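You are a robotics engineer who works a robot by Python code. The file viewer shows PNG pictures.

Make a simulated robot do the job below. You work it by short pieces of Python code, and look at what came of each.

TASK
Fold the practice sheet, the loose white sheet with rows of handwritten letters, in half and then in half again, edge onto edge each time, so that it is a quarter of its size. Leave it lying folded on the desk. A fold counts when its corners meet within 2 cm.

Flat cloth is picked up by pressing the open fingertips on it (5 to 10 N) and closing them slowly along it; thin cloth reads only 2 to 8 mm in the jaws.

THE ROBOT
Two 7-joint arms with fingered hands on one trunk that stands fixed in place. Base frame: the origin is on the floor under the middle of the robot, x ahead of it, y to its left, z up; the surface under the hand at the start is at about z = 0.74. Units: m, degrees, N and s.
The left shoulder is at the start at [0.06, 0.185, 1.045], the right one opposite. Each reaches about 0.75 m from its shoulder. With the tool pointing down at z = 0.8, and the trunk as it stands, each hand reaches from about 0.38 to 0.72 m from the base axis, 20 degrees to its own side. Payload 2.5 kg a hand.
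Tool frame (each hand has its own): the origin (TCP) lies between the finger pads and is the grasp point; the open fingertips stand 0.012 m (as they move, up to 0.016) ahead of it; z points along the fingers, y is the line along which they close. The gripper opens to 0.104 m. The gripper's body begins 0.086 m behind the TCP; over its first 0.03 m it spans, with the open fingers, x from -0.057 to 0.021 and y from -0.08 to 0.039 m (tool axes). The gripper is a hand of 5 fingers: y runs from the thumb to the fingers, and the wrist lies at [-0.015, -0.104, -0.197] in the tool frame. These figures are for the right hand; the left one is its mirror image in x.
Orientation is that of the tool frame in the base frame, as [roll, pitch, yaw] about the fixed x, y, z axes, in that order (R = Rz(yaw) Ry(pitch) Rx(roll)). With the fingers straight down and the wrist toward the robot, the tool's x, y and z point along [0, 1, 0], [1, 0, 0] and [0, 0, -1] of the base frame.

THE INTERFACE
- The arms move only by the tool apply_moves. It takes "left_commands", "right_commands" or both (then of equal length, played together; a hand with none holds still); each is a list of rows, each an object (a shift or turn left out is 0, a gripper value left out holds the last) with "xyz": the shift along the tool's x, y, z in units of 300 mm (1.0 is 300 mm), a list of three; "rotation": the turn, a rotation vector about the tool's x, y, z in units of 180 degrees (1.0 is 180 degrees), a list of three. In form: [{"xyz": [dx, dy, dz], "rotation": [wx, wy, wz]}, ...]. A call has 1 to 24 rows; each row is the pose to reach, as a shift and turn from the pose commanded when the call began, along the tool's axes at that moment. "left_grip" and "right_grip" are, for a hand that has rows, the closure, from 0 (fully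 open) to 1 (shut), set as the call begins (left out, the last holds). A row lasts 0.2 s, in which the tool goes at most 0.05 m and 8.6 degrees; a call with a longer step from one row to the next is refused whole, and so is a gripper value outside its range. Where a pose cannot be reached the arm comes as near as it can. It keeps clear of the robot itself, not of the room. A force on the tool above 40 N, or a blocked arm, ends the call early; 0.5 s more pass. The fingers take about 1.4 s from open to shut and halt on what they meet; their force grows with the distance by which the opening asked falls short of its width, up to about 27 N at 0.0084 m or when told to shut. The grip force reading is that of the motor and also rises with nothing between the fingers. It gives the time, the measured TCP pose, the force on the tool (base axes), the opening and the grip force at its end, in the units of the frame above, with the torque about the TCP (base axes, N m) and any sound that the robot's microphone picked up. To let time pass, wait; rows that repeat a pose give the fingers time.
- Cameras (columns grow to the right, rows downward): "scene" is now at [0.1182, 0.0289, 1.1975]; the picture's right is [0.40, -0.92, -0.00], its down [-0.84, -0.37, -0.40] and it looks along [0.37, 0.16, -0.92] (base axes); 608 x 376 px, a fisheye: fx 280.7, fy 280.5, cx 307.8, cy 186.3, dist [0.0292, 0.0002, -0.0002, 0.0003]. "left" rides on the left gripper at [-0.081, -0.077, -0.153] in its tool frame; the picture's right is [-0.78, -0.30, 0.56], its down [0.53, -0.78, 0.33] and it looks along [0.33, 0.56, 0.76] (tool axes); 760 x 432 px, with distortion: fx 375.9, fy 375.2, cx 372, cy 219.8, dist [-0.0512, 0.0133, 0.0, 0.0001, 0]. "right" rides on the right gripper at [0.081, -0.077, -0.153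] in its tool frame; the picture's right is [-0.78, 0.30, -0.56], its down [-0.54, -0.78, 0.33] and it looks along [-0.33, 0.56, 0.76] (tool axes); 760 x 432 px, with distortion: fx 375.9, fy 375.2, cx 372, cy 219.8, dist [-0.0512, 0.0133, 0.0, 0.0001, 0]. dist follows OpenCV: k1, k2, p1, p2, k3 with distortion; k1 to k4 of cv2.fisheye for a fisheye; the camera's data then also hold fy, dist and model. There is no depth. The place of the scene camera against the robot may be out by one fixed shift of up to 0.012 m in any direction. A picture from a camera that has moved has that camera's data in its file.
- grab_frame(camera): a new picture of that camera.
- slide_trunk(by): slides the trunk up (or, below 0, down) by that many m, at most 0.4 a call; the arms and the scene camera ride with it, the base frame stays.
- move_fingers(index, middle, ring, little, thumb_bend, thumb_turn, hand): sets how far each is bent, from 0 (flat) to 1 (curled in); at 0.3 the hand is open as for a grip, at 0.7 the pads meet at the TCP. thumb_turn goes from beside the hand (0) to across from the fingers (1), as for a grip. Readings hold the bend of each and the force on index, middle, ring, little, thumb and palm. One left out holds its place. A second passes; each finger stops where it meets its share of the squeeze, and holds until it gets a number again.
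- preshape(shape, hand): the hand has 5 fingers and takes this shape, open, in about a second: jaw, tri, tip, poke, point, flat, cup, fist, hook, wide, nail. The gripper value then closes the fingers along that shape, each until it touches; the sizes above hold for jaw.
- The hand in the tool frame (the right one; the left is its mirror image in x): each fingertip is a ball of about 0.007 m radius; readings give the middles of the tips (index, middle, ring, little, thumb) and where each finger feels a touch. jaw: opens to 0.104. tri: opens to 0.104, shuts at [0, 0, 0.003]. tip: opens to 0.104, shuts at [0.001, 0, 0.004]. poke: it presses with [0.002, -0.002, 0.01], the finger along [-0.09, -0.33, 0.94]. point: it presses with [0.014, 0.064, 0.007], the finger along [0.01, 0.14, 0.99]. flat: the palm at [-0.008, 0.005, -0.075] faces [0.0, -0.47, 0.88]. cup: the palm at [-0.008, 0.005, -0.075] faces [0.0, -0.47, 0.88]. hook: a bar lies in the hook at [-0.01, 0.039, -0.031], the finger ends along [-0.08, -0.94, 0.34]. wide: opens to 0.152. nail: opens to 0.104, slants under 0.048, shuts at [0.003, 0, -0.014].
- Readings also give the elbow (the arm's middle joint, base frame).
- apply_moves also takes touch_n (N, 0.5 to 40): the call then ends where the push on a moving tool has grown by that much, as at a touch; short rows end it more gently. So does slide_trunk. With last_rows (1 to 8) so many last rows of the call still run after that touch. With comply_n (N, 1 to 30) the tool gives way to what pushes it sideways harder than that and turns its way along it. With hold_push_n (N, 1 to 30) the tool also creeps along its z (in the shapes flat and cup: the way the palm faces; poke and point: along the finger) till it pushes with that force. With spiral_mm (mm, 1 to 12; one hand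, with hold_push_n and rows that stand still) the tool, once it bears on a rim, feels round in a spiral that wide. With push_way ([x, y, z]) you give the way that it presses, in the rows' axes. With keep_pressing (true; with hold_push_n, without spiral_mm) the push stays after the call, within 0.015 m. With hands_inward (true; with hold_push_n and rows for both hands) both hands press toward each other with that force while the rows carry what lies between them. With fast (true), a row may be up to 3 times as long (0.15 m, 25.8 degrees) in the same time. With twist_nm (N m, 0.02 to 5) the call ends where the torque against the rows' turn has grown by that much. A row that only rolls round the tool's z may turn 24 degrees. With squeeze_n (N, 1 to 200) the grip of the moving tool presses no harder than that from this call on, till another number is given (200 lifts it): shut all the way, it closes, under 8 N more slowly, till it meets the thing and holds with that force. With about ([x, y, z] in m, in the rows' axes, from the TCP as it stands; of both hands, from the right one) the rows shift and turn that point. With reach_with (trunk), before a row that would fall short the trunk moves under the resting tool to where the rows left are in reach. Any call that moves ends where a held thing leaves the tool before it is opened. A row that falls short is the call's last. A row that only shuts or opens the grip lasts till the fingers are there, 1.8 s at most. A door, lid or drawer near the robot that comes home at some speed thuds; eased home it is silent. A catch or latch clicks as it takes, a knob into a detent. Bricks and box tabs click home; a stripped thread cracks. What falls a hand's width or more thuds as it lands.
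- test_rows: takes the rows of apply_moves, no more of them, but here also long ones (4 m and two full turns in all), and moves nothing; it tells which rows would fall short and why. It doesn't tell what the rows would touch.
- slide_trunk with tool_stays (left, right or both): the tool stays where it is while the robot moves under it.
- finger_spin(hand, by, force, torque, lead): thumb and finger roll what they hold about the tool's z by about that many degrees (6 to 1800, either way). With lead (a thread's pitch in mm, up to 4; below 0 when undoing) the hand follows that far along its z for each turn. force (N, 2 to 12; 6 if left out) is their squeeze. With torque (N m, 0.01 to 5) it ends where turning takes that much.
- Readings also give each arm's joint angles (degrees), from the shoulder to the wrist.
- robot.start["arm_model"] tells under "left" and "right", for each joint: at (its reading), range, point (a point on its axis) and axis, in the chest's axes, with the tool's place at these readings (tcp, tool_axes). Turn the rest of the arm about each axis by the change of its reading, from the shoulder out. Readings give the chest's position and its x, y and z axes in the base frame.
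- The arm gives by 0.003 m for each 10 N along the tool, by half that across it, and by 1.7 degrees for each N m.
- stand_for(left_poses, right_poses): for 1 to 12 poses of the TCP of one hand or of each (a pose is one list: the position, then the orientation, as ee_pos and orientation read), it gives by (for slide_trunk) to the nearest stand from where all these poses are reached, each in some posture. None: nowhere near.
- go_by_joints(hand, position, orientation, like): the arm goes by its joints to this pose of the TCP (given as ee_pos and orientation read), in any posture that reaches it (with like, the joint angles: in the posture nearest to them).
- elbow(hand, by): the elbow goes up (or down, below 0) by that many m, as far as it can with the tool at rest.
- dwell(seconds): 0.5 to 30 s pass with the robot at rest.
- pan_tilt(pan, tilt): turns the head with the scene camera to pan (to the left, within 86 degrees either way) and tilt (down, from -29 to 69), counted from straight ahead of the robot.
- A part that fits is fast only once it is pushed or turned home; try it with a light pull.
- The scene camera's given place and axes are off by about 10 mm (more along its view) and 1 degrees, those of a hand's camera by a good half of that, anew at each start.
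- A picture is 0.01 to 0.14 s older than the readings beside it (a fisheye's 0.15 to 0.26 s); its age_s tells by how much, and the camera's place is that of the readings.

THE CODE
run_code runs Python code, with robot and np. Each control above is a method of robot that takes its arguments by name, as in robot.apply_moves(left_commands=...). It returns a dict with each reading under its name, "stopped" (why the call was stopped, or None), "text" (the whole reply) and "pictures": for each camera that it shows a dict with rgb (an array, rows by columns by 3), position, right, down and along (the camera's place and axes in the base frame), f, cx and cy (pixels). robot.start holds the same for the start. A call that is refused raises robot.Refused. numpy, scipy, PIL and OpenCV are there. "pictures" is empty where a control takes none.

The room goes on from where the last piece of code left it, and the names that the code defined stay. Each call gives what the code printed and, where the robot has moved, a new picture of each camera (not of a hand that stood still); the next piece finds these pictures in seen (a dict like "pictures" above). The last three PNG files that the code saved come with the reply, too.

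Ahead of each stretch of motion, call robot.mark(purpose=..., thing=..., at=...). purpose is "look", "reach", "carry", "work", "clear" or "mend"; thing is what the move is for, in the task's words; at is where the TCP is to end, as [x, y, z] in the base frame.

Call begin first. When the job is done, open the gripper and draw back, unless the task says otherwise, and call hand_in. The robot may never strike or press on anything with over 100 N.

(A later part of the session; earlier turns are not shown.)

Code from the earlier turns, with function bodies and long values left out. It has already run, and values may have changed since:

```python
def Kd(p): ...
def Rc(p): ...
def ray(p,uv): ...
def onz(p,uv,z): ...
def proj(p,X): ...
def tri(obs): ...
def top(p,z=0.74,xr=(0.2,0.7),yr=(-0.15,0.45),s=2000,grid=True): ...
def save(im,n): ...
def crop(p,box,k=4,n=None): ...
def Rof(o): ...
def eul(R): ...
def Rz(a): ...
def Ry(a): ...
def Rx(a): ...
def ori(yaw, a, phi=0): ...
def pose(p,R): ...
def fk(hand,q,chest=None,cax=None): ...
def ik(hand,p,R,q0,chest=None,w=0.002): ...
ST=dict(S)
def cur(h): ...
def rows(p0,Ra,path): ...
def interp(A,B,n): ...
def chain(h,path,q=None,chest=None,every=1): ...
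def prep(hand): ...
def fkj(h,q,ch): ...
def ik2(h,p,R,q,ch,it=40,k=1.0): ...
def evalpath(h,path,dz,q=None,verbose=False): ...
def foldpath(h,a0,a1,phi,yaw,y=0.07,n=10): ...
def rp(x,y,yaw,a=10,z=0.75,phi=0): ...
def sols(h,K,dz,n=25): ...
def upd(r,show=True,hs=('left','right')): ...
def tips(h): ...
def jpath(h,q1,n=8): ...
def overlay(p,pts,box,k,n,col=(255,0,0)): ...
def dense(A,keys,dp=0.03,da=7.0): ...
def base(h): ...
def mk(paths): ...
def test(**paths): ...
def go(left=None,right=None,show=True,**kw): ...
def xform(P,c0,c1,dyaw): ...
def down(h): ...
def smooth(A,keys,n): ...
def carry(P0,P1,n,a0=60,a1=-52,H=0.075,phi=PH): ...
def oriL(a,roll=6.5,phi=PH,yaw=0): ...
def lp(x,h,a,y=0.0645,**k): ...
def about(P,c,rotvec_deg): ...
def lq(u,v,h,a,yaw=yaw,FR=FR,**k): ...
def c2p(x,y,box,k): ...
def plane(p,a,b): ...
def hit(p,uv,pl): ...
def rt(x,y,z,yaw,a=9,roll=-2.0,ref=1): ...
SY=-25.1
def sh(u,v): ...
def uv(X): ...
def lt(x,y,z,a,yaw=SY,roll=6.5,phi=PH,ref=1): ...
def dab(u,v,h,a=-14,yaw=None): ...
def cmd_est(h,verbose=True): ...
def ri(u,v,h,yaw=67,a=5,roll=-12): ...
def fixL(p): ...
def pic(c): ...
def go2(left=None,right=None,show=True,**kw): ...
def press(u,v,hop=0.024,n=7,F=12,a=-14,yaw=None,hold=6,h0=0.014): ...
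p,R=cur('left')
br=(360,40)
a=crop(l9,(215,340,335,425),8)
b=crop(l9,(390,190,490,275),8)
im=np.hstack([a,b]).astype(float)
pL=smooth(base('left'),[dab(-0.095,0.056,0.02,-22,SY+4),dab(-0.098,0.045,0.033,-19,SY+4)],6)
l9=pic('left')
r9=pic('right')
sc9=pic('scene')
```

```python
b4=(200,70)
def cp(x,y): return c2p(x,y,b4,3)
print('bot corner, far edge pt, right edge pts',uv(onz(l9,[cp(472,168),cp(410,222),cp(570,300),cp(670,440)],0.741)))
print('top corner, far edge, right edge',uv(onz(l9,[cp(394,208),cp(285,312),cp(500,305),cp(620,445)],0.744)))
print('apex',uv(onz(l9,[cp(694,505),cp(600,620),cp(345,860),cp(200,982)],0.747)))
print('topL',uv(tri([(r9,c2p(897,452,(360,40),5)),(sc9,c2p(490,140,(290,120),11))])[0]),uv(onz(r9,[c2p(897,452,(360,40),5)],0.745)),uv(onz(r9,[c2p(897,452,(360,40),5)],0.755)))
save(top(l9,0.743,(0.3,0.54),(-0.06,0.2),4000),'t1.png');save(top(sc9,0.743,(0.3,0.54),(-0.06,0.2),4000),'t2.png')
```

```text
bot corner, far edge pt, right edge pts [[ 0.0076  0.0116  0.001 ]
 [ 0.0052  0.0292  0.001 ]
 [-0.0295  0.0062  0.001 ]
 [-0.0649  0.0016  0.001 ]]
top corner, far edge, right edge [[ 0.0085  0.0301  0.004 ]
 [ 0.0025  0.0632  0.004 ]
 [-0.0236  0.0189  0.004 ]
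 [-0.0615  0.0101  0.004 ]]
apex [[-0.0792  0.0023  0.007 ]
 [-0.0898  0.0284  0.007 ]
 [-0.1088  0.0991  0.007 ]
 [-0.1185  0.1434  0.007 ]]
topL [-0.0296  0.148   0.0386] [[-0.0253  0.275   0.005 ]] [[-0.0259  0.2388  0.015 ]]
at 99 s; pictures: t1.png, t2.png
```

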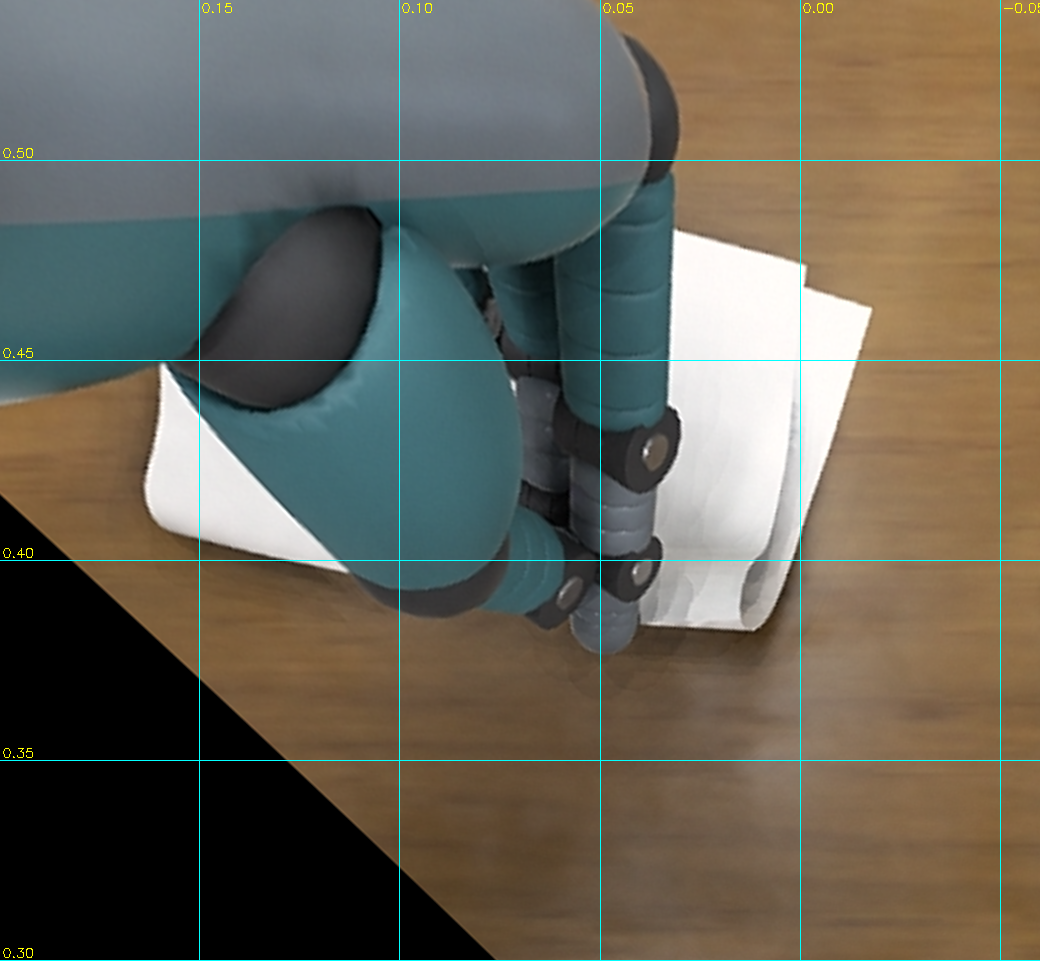

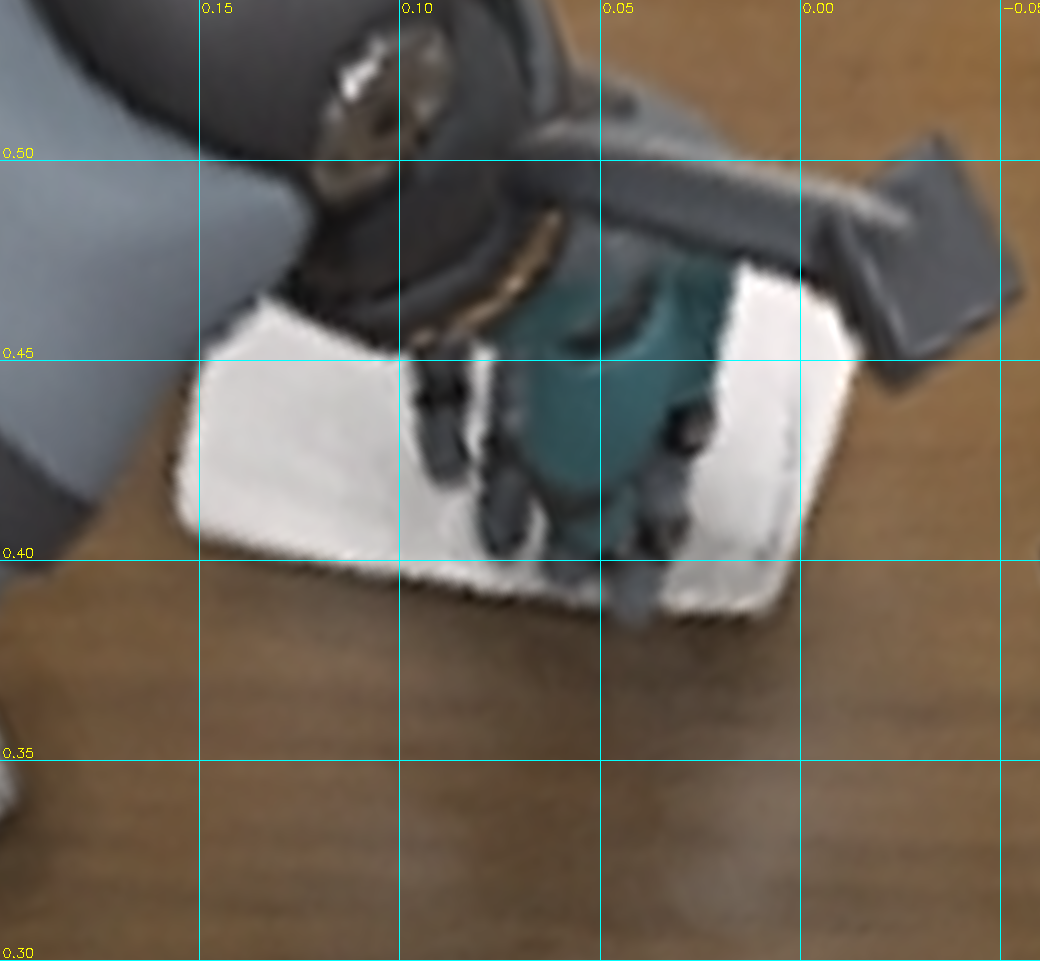

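```python
bs2=(290,120)
X,res=tri([(l9,cp(694,505)),(sc9,c2p(812,797,bs2,11))]);print('apexR',uv(X),res)
X,res=tri([(l9,cp(175,980)),(sc9,c2p(205,455,bs2,11))]);print('apexL',uv(X),res)
pl=plane(sc9,c2p(300,520,bs2,11),c2p(790,790,bs2,11))
for q in(cp(600,620),cp(345,860),cp(220,970)): print(uv(hit(l9,q,pl)))
crop(r9,(410,70,500,210),8,'c1.png');crop(l9,(350,200,450,320),9,'c2.png');print(ST['left_wrist_force'])
```

```text
apexR [-0.0807  0.0004  0.0169] [array([ 0.3, -0.2]), array([-0.1, -0.1])]
apexL [-0.1175  0.1416  0.0131] [array([3.7, 1.3]), array([ 0.2, -1. ])]
[-0.0914  0.0239  0.0218]
[-0.1089  0.0951  0.0133]
[-0.1181  0.1399  0.0041]
[0.3, 0.7, -0.1]
at 99 s; pictures: c1.png, c2.png
```

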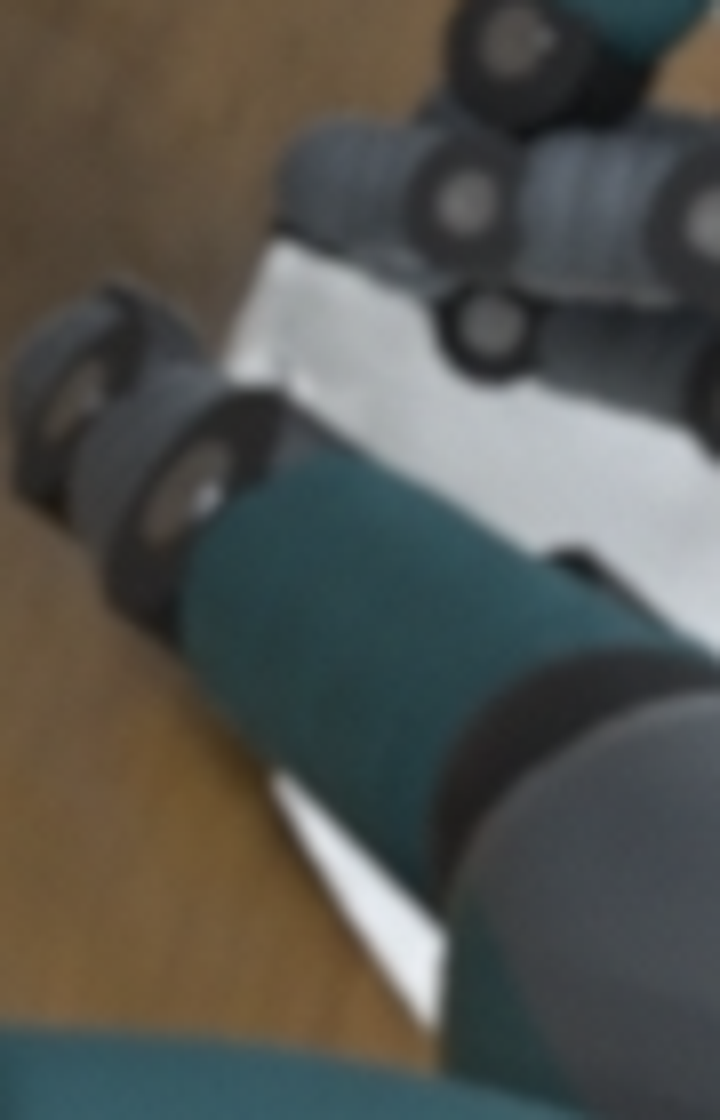

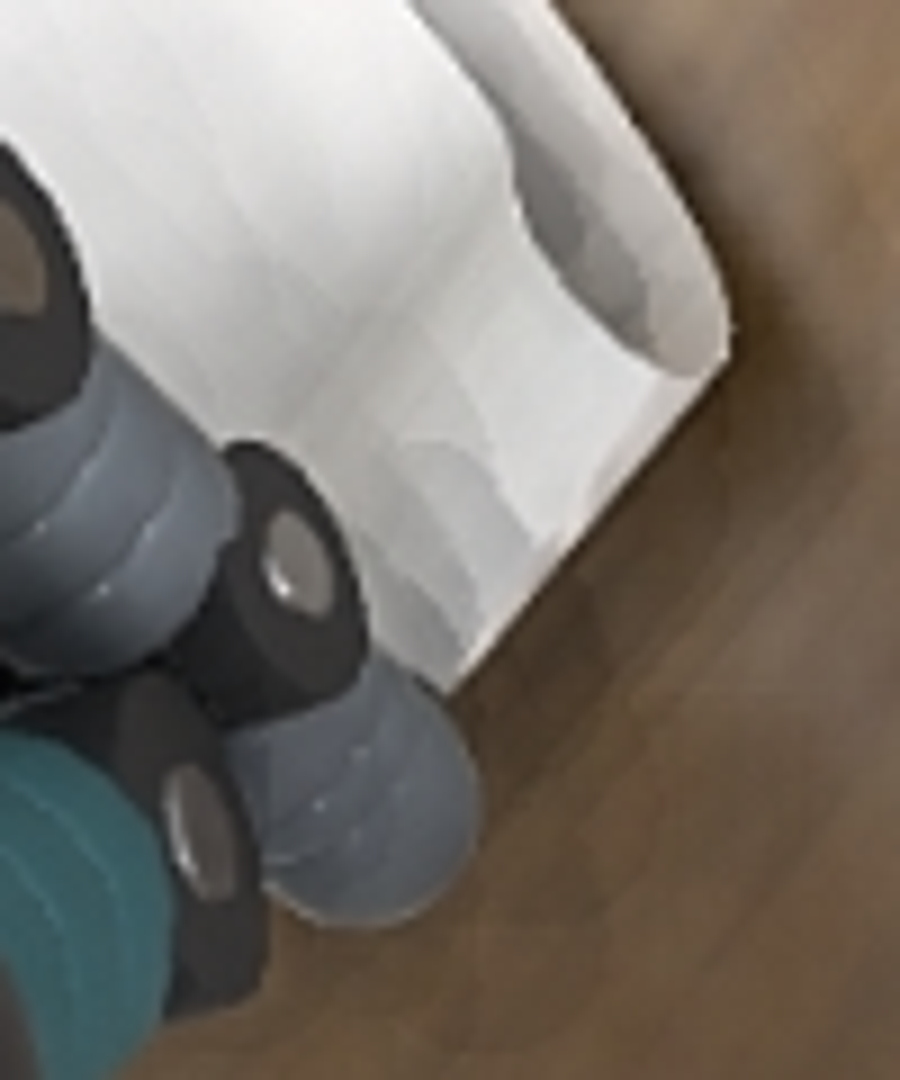

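```python
pL=smooth(base('left'),[dab(-0.099,0.055,0.048,-17,SY+6),dab(-0.108,0.10,0.048,-15,SY+9),dab(-0.111,0.122,0.036,-14,SY+10)],8)
r=go2(left=pL);print(uv(tips('left'))[:3])
l9=pic('left');r9=pic('right');sc9=pic('scene')
crop(l9,(200,0,660,432),3,'c1.png');crop(r9,(360,40,600,210),5,'c3.png');crop(sc9,(290,120,400,210),11,'c2.png');
```

```text
stopped: None t 101.0 chest [0.0035, -0.0003, 1.1679]
left [0.4016, 0.1224, 0.7798] [-165.2, 4.7, 73.2] F [-0.9, -0.1, 0.8] w 0.0002 g 19.9 ff [0.0, 0.0, 0.0, 0.0, 0.1, 0.1] q [21.2, 33.0, -36.4, 106.5, 34.7, -80.0, 24.4]
[[-0.1102  0.1062  0.039 ]
 [-0.1089  0.1233  0.0345]
 [-0.1101  0.1396  0.0374]]
at 101 s; pictures: scene, left, c1.png, c3.png, c2.png
```

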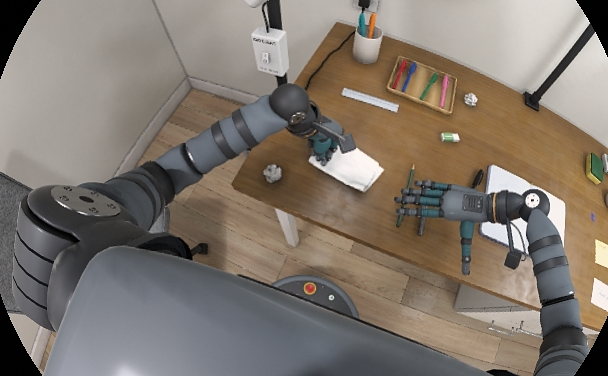

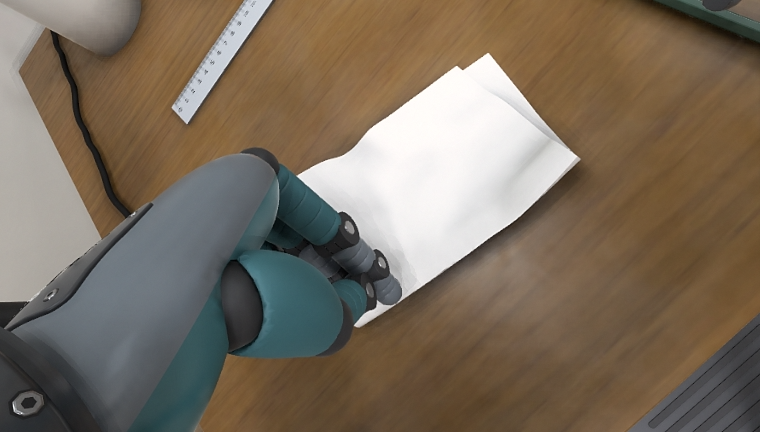

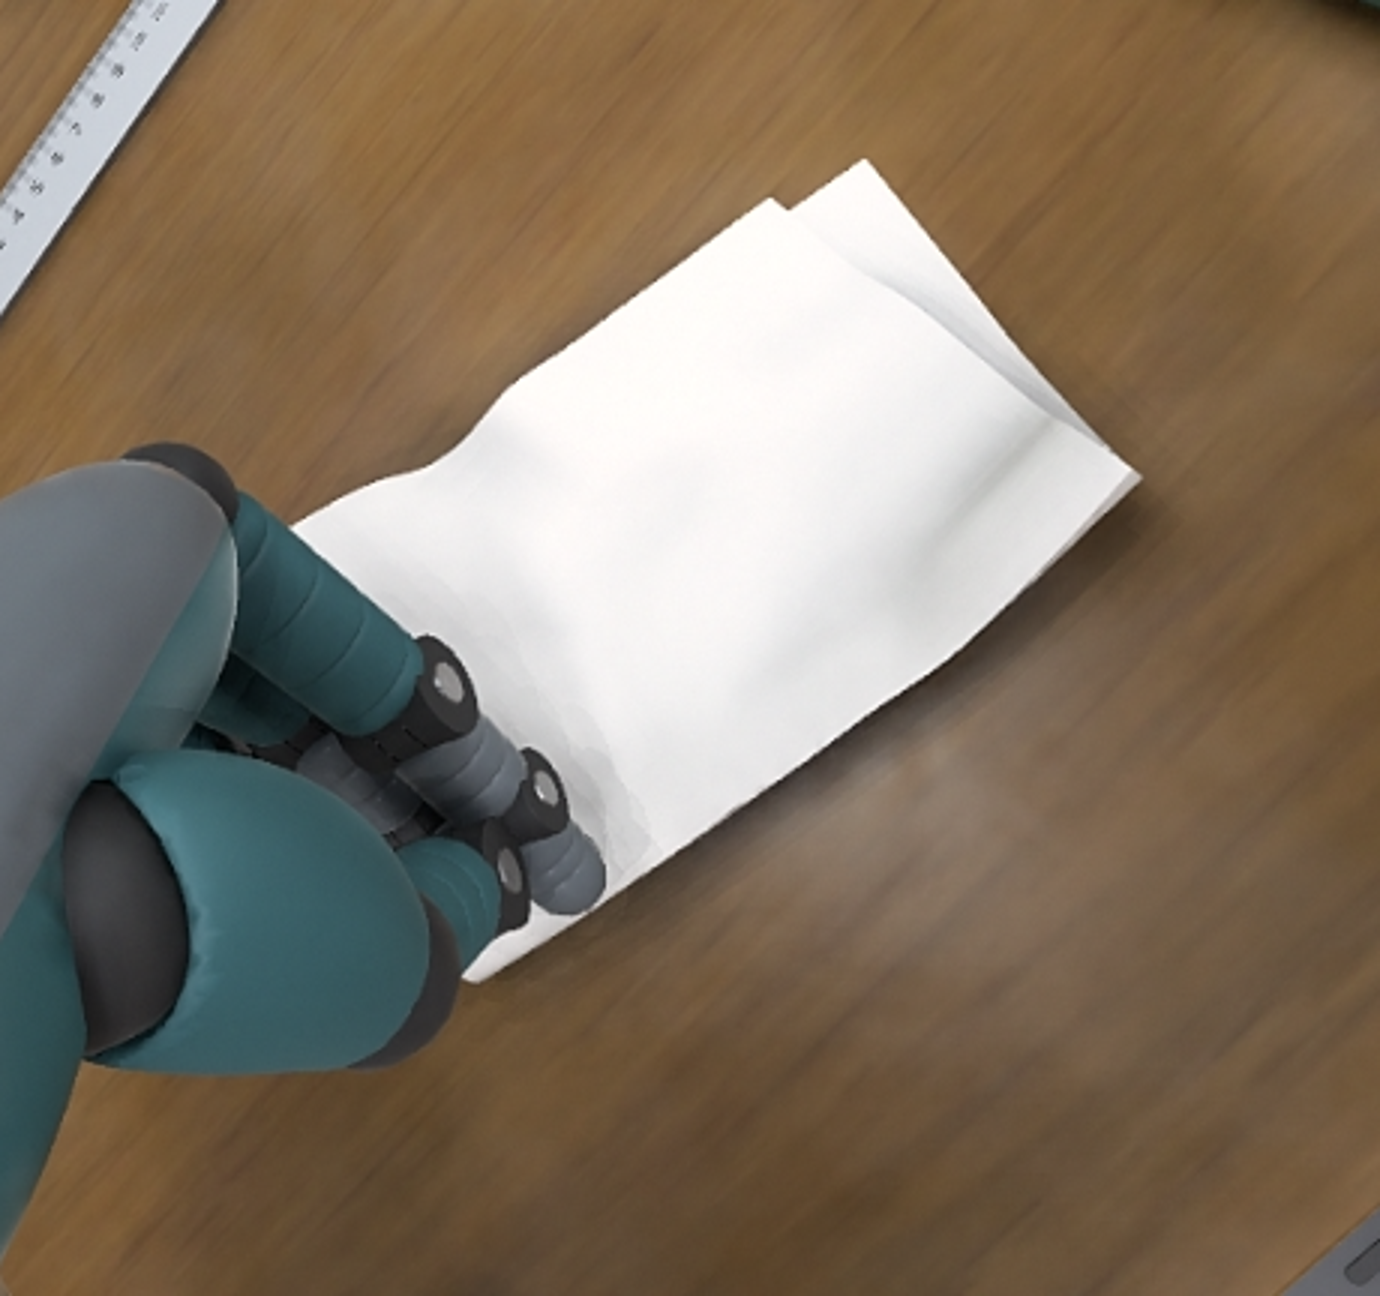

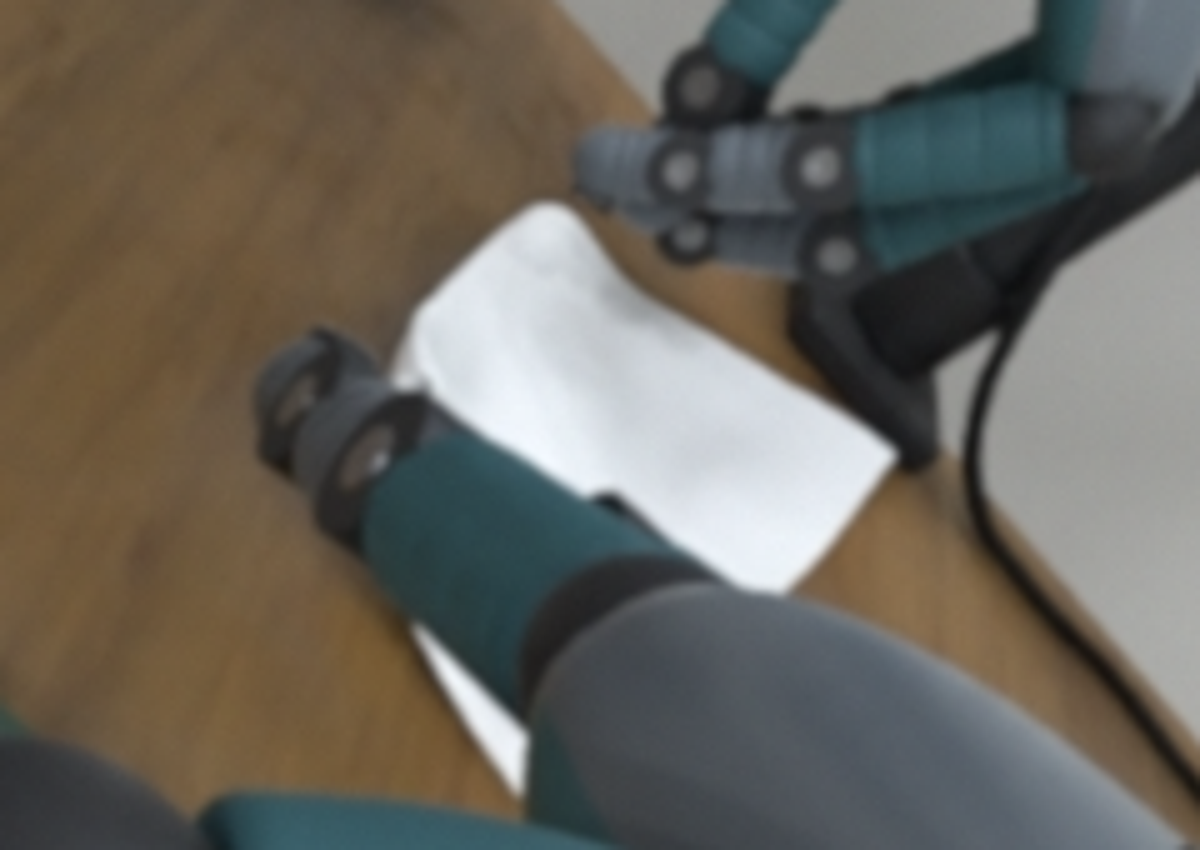

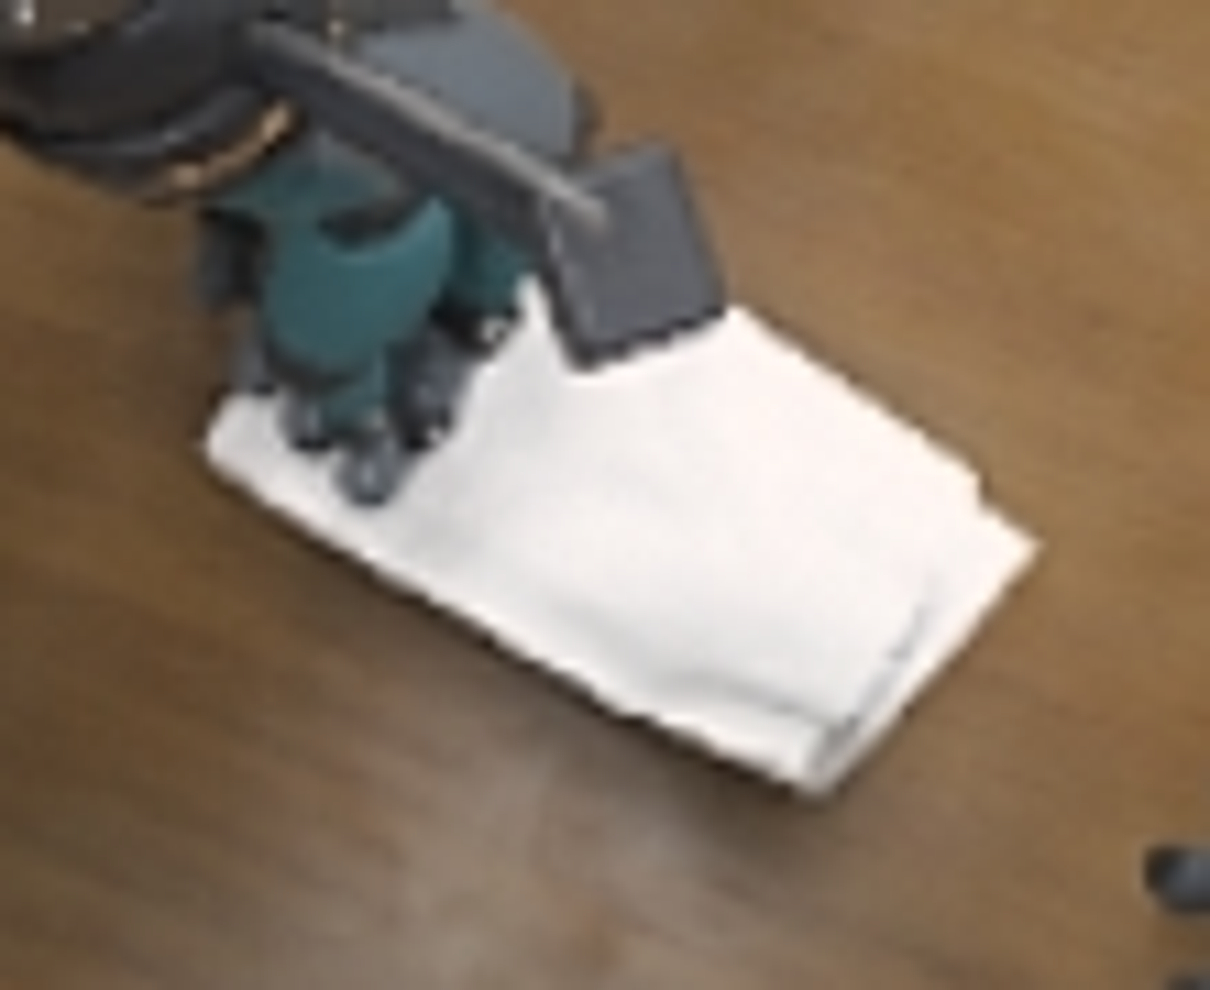

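```python
b4=(200,0)
for n,a,b in(('botR',cp(866,158),(1042,543)),('topR',cp(772,197),(975,472)),('apexR',cp(1143,477),(818,797)),('kink',cp(945,662),(615,712)),('apexL',cp(470,982),(205,458))):
    X,res=tri([(l9,a),(sc9,c2p(*b,bs2,11))]);print(n,uv(X),res)
print(uv(l9['position']))
for z in(0.741,0.75,0.76): print(z,uv(onz(l9,[cp(866,158),cp(790,210),cp(772,197),cp(520,380),cp(435,463),cp(290,527)],z))[:,:2].ravel())
print('R ray topL',[uv(onz(r9,[c2p(897,452,(360,40),5)],z)) for z in(0.76,0.77,0.78)])
print('L tube',uv(tri([(r9,c2p(535,207,(360,40),5)),(l9,cp(470,982))])[0]))
im=crop(l9,(280,40,600,340),4).astype(float);save(np.clip((im-190)*255/65,0,255).astype(np.uint8),'c1.png')
```

```text
botR [0.006  0.0106 0.0028] [array([0.1, 0.2]), array([ 0. , -0.1])]
topR [0.0026 0.0302 0.0116] [array([0.2, 0.3]), array([ 0. , -0.1])]
apexR [-0.0822 -0.001   0.0218] [array([-0. ,  0.1]), array([ 0., -0.])]
kink [-0.098   0.0388  0.0197] [array([-0.9,  2.6]), array([ 0.6, -0. ])]
apexL [-0.1184  0.1424  0.0086] [array([ 1.4, -0.1]), array([-0.1, -0.3])]
[-0.1327  0.04    0.2128]
0.741 [ 0.0074  0.0103  0.0052  0.0278  0.01    0.0298  0.0004  0.0937 -0.0079  0.1188 -0.0044  0.1587]
0.75 [ 0.0014  0.0116 -0.0007  0.0283  0.004   0.0302 -0.0053  0.0914 -0.0132  0.1154 -0.0099  0.1536]
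0.76 [-0.0052  0.013  -0.0072  0.0289 -0.0028  0.0307 -0.0115  0.0889 -0.0191  0.1117 -0.0159  0.148 ]
R ray topL [array([[-0.0264,  0.2208,  0.02  ]]), array([[-0.027 ,  0.1847,  0.03  ]]), array([[-0.0276,  0.1486,  0.04  ]])]
L tube [-0.1184  0.1441  0.0065]
at 101 s; pictures: c1.png
```

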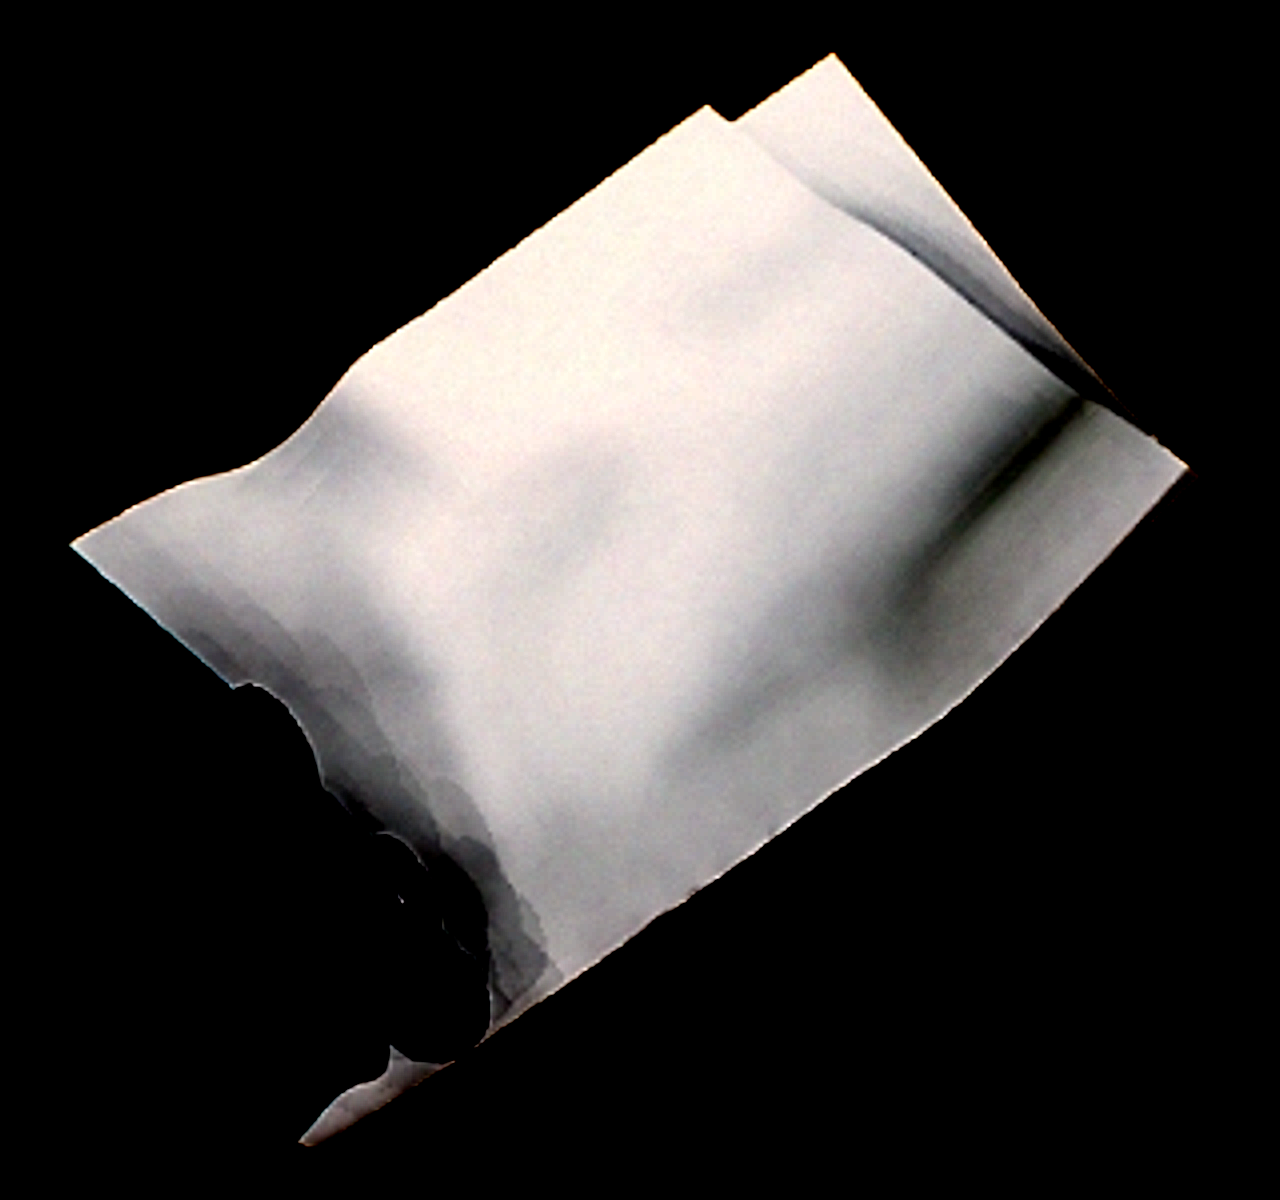

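```python
A=base('left');TL=np.array(ST['left_fingertips'])
T=dab(-0.1115,0.124,0.013,-22,SY+10)
robot.mark(purpose='work',thing='crease of the first fold',at=[float(v) for v in dab(-0.1115,0.124,0.008,-22,SY+10)[0]])
go2(left=smooth(A,[dab(-0.1125,0.124,0.024,-19,SY+10),T],5),show=False)
r=go(left=[base('left')]*7,hold_push_n=16,push_way=down('left'));print(uv(tips('left'))[:3])
cmd_est('left')
l9=pic('left');r9=pic('right');sc9=pic('scene')
crop(l9,(200,0,660,432),3,'c1.png');crop(r9,(360,40,600,210),5,'c3.png');crop(sc9,(290,120,400,210),11,'c2.png');
```

```text
stopped: None t 104.1 chest [0.0017, -0.0008, 1.1686]
left [0.4018, 0.1234, 0.7502] [-157.6, 4.6, 73.8] F [-1.1, -0.3, 16.1] w 0.0002 g 19.8 ff [0.0, 0.1, 0.0, 0.0, 0.1, 0.0] q [25.0, 28.7, -38.9, 94.9, 36.7, -81.6, 21.0]
[[-0.1116  0.1054  0.0084]
 [-0.1116  0.1227  0.0078]
 [-0.115   0.1399  0.0079]]
cmd offset left [-0.0015  0.0005 -0.0067]
at 105 s; pictures: scene, left, c1.png, c3.png, c2.png
```

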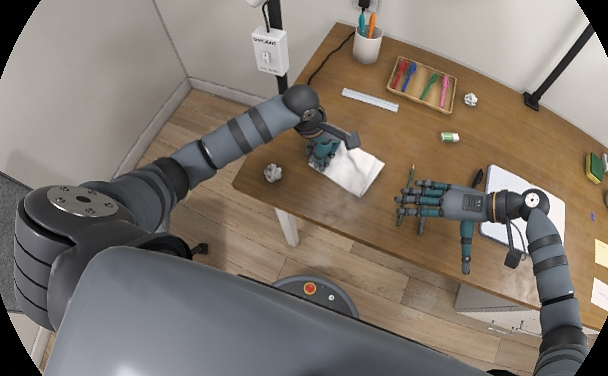

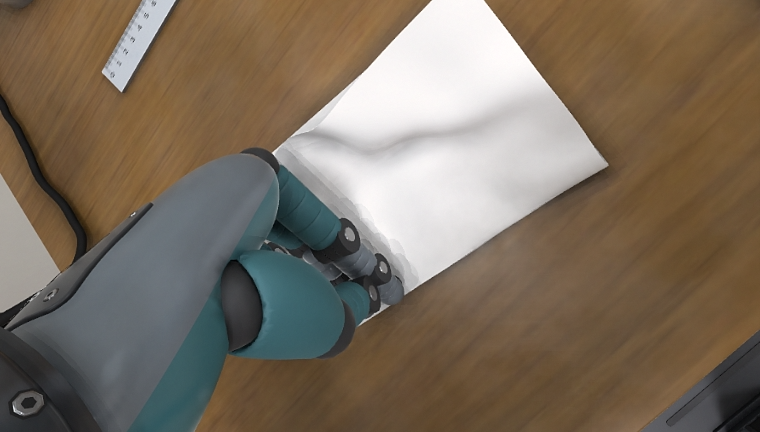

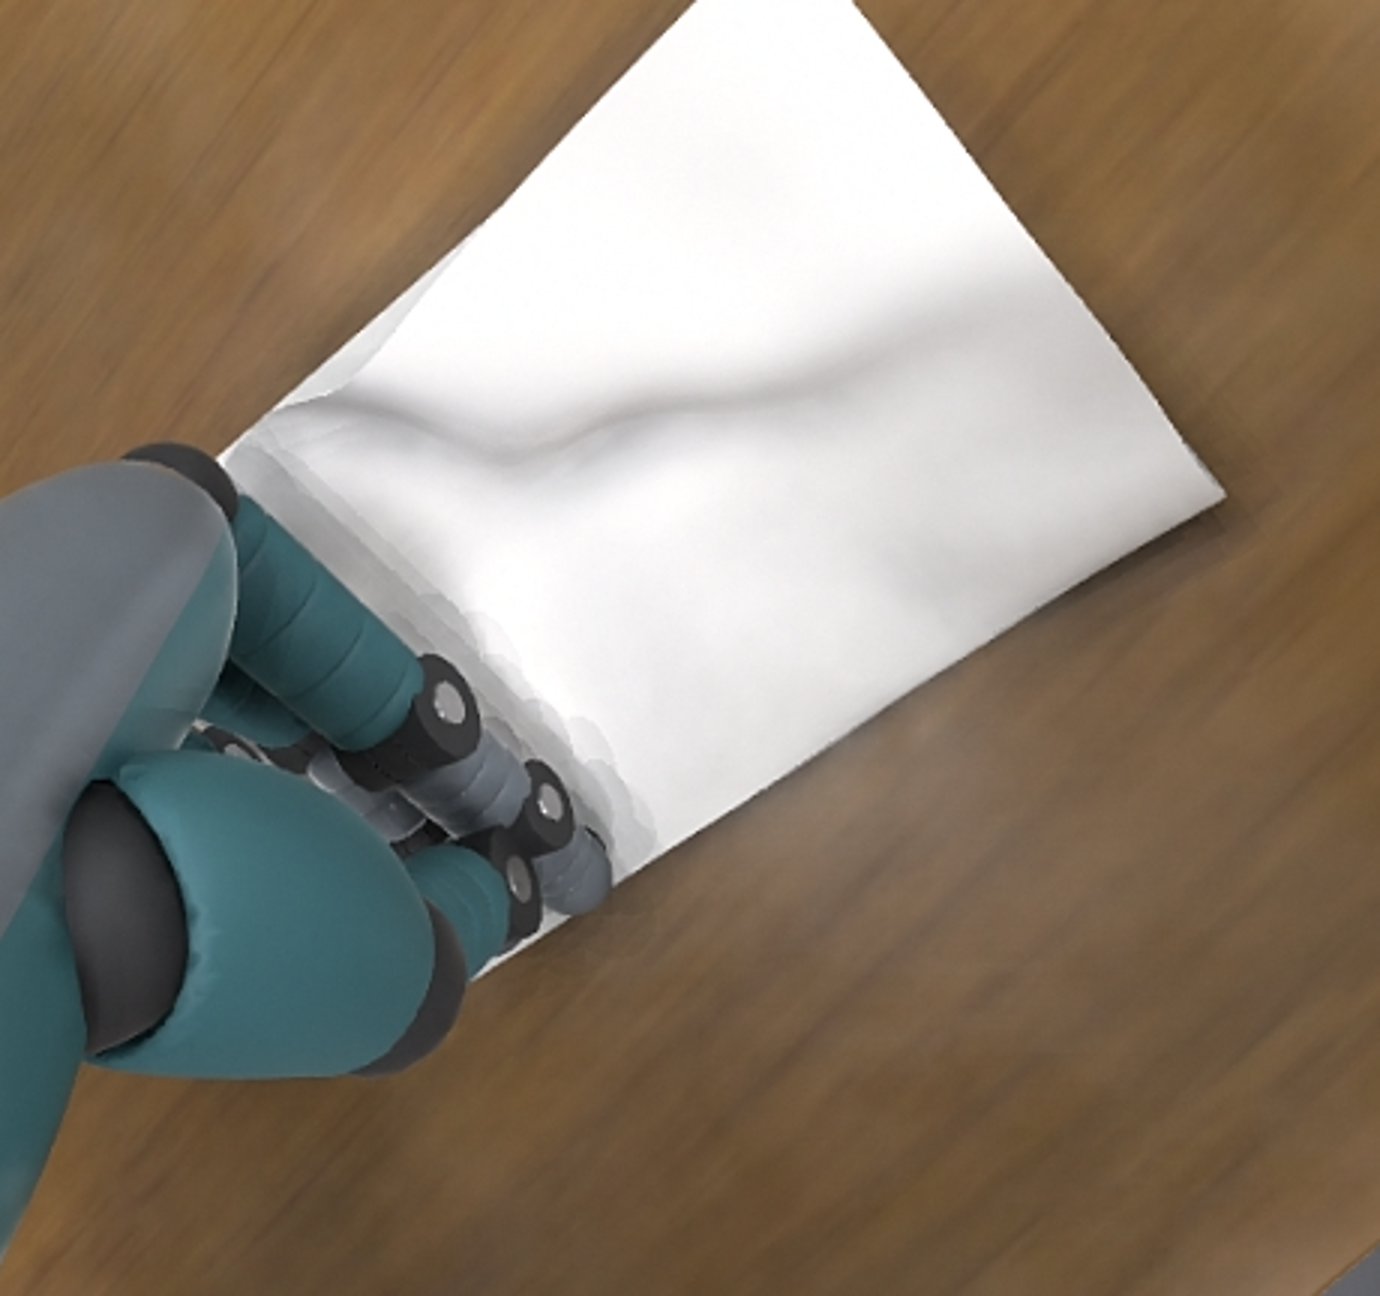

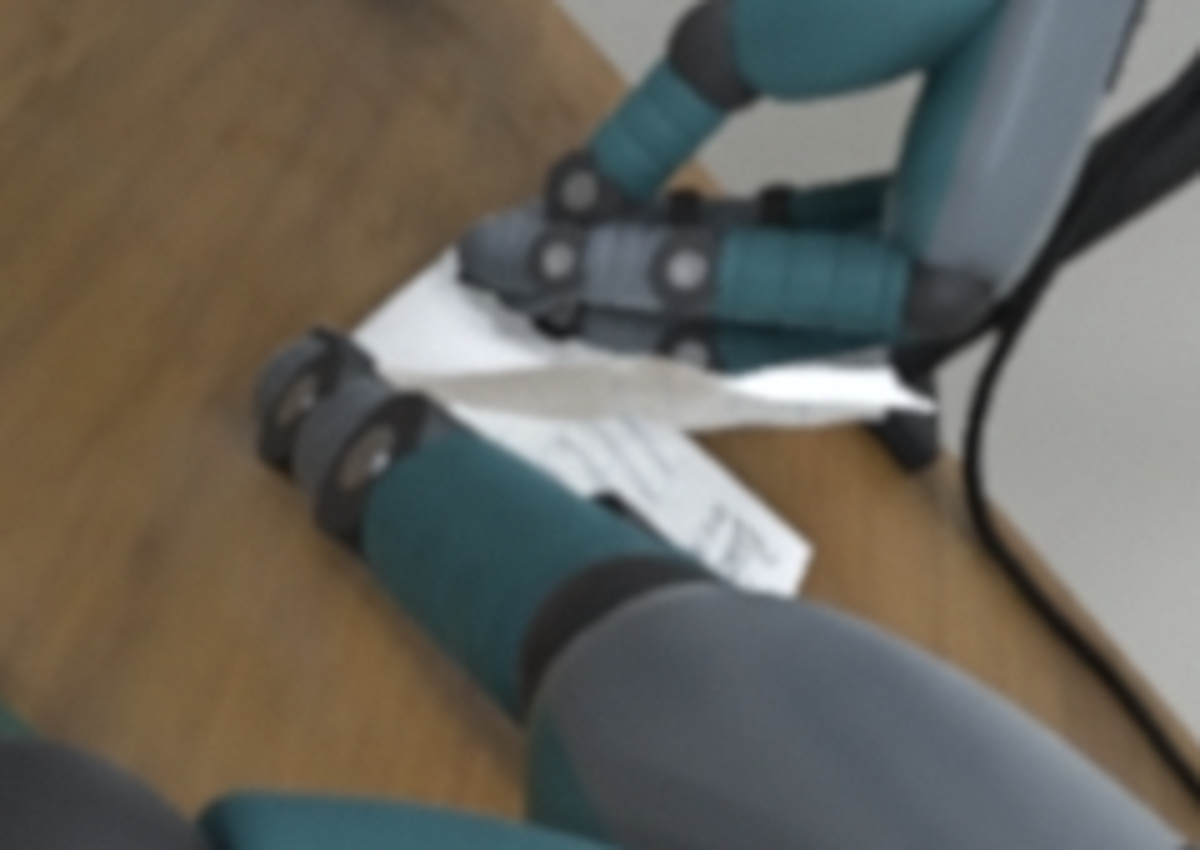

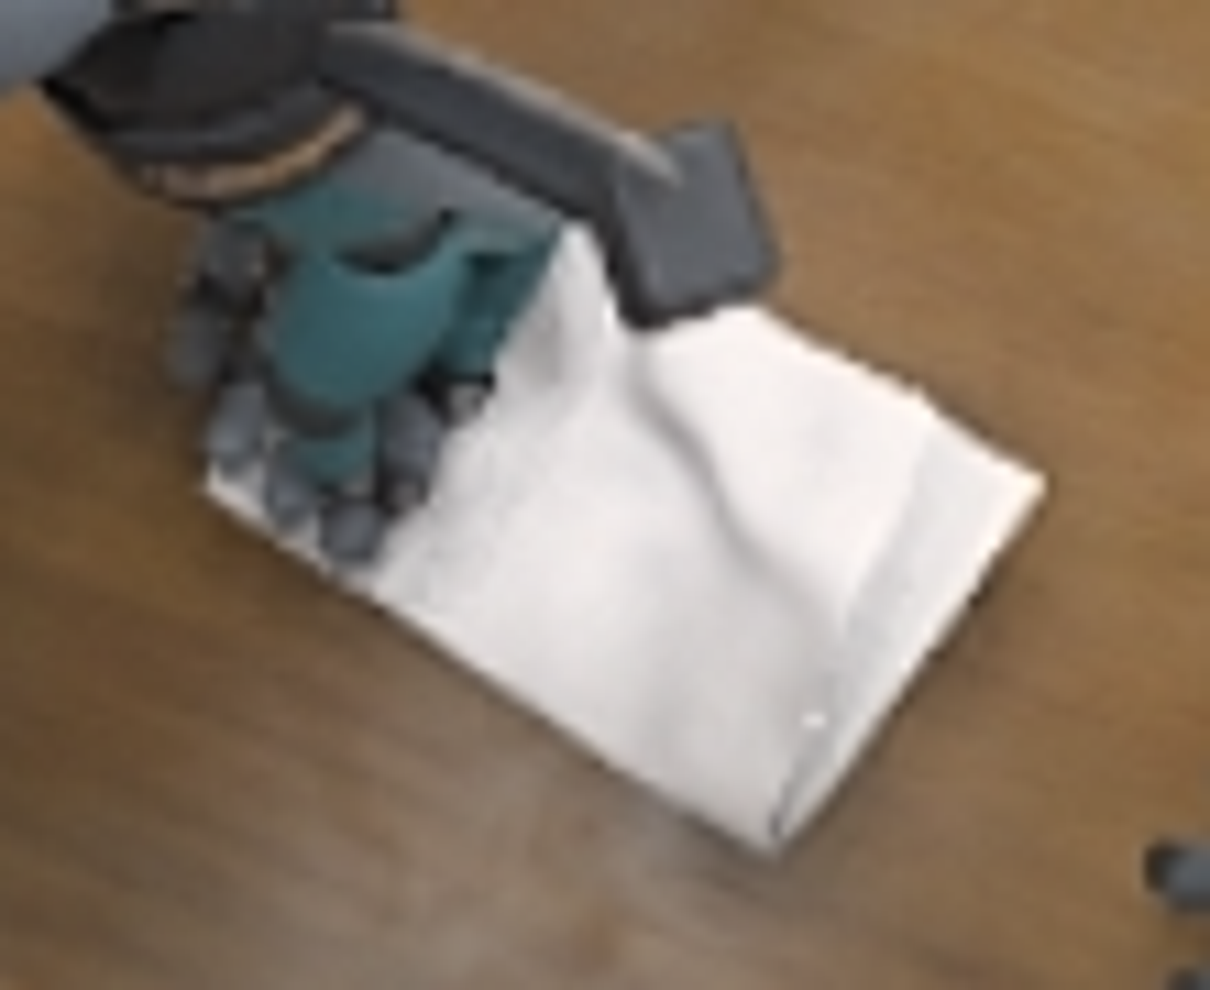

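```python
br=(360,40)
X,res=tri([(l9,cp(1226,494)),(sc9,c2p(772,858,bs2,11))]);print('apexR',uv(X),res)
print('apexL',uv(onz(sc9,[c2p(203,485,bs2,11)],0.741)))
for q in((935,408),(890,368),(640,360)):
    X,res=tri([(r9,c2p(*q,br,5)),(sc9,c2p(920,395,bs2,11))]);print('topR?',q,uv(X),res)
pl=plane(l9,cp(1100,320),cp(853,2))
for q in((1047,485),(920,395),(945,640),(845,625)): print('on L right-edge plane',q,uv(hit(sc9,c2p(*q,bs2,11),pl)))
for z in(0.741,0.75,0.76): print(z,'botR',uv(onz(sc9,[c2p(1047,485,bs2,11)],z)),'botL',uv(onz(r9,[c2p(812,550,br,5)],z)))
for z in(0.77,0.78,0.79,0.80): print(z,'topR',uv(onz(sc9,[c2p(920,395,bs2,11)],z)))
print(uv(r9['position']),uv(sc9['position']),uv(l9['position']))
crop(r9,(420,80,560,180),9,'c1.png');
```

```text
apexR [-0.0946 -0.0034  0.0116] [array([-0.3,  0.8]), array([ 0.2, -0. ])]
apexL [[-0.1212  0.1394  0.001 ]]
topR? (935, 408) [-0.0326  0.0328  0.0799] [array([-0.7, -0.3]), array([ 0.2, -0.2])]
topR? (890, 368) [-0.038   0.0314  0.0805] [array([4.8, 1.7]), array([-1. ,  1.5])]
topR? (640, 360) [-0.0472  0.0284  0.0618] [array([26.6,  8.3]), array([-4.6,  9.2])]
on L right-edge plane (1047, 485) [0.0049 0.0144 0.0233]
on L right-edge plane (920, 395) [-0.0426  0.0286  0.0958]
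on L right-edge plane (945, 640) [-0.0342  0.006   0.0147]
on L right-edge plane (845, 625) [-0.0689  0.0134  0.0577]
0.741 botR [[0.0181 0.0188 0.001 ]] botL [[-0.0181  0.1851  0.001 ]]
0.75 botR [[0.0128 0.0171 0.01  ]] botL [[-0.019   0.1584  0.01  ]]
0.76 botR [[0.0068 0.0151 0.02  ]] botL [[-0.0201  0.1288  0.02  ]]
0.77 topR [[-0.0041  0.0455  0.03  ]]
0.78 topR [[-0.0099  0.0429  0.04  ]]
0.79 topR [[-0.0158  0.0403  0.05  ]]
0.8 topR [[-0.0216  0.0378  0.06  ]]
[-0.0347 -0.2857  0.1598] [-0.3269 -0.0957  0.5813] [-0.1104  0.0448  0.1856]
at 105 s; pictures: c1.png
```

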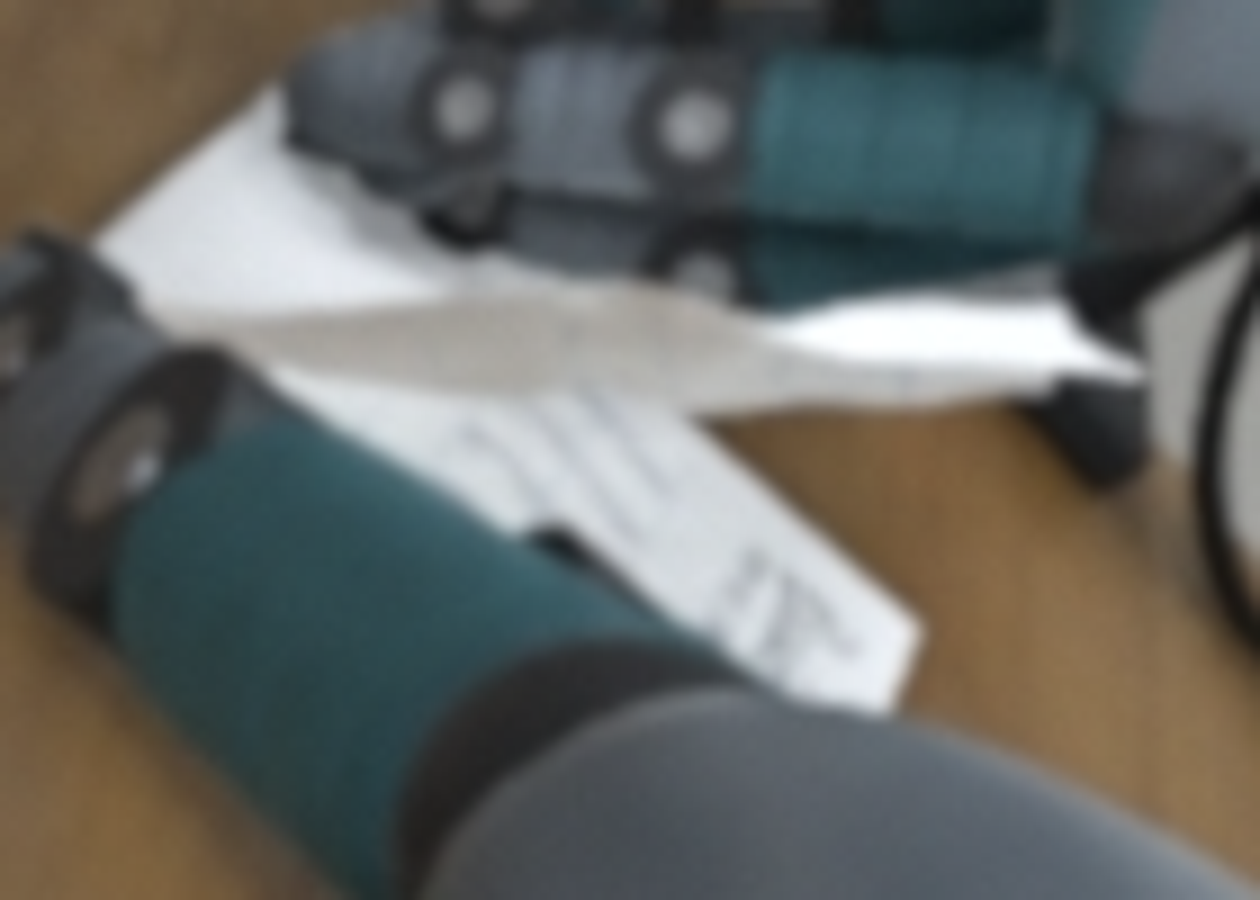

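```python
pL=smooth(base('left'),[dab(-0.113,0.123,0.02,-21,SY+10),dab(-0.116,0.11,0.04,-16,SY+10),dab(-0.114,0.085,0.046,-14,SY+10)],8)
r=go2(left=pL);print(uv(tips('left'))[:3])
l9=pic('left');r9=pic('right');sc9=pic('scene')
crop(l9,(200,0,660,432),3,'c1.png');crop(r9,(360,40,600,210),5,'c3.png');crop(sc9,(290,120,400,210),11,'c2.png');
```

```text
stopped: None t 108.7 chest [0.0035, 0.0002, 1.1679]
left [0.3804, 0.0888, 0.7911] [-165.4, 5.0, 73.2] F [-1.1, 0.4, 0.7] w 0.0002 g 19.8 ff [0.0, 0.1, 0.1, 0.0, 0.0, 0.0] q [20.2, 30.1, -38.9, 112.7, 30.5, -84.7, 30.1]
[[-0.1155  0.0662  0.0506]
 [-0.1133  0.0836  0.0447]
 [-0.1149  0.1005  0.0476]]
at 109 s; pictures: scene, left, c1.png, c3.png, c2.png
```

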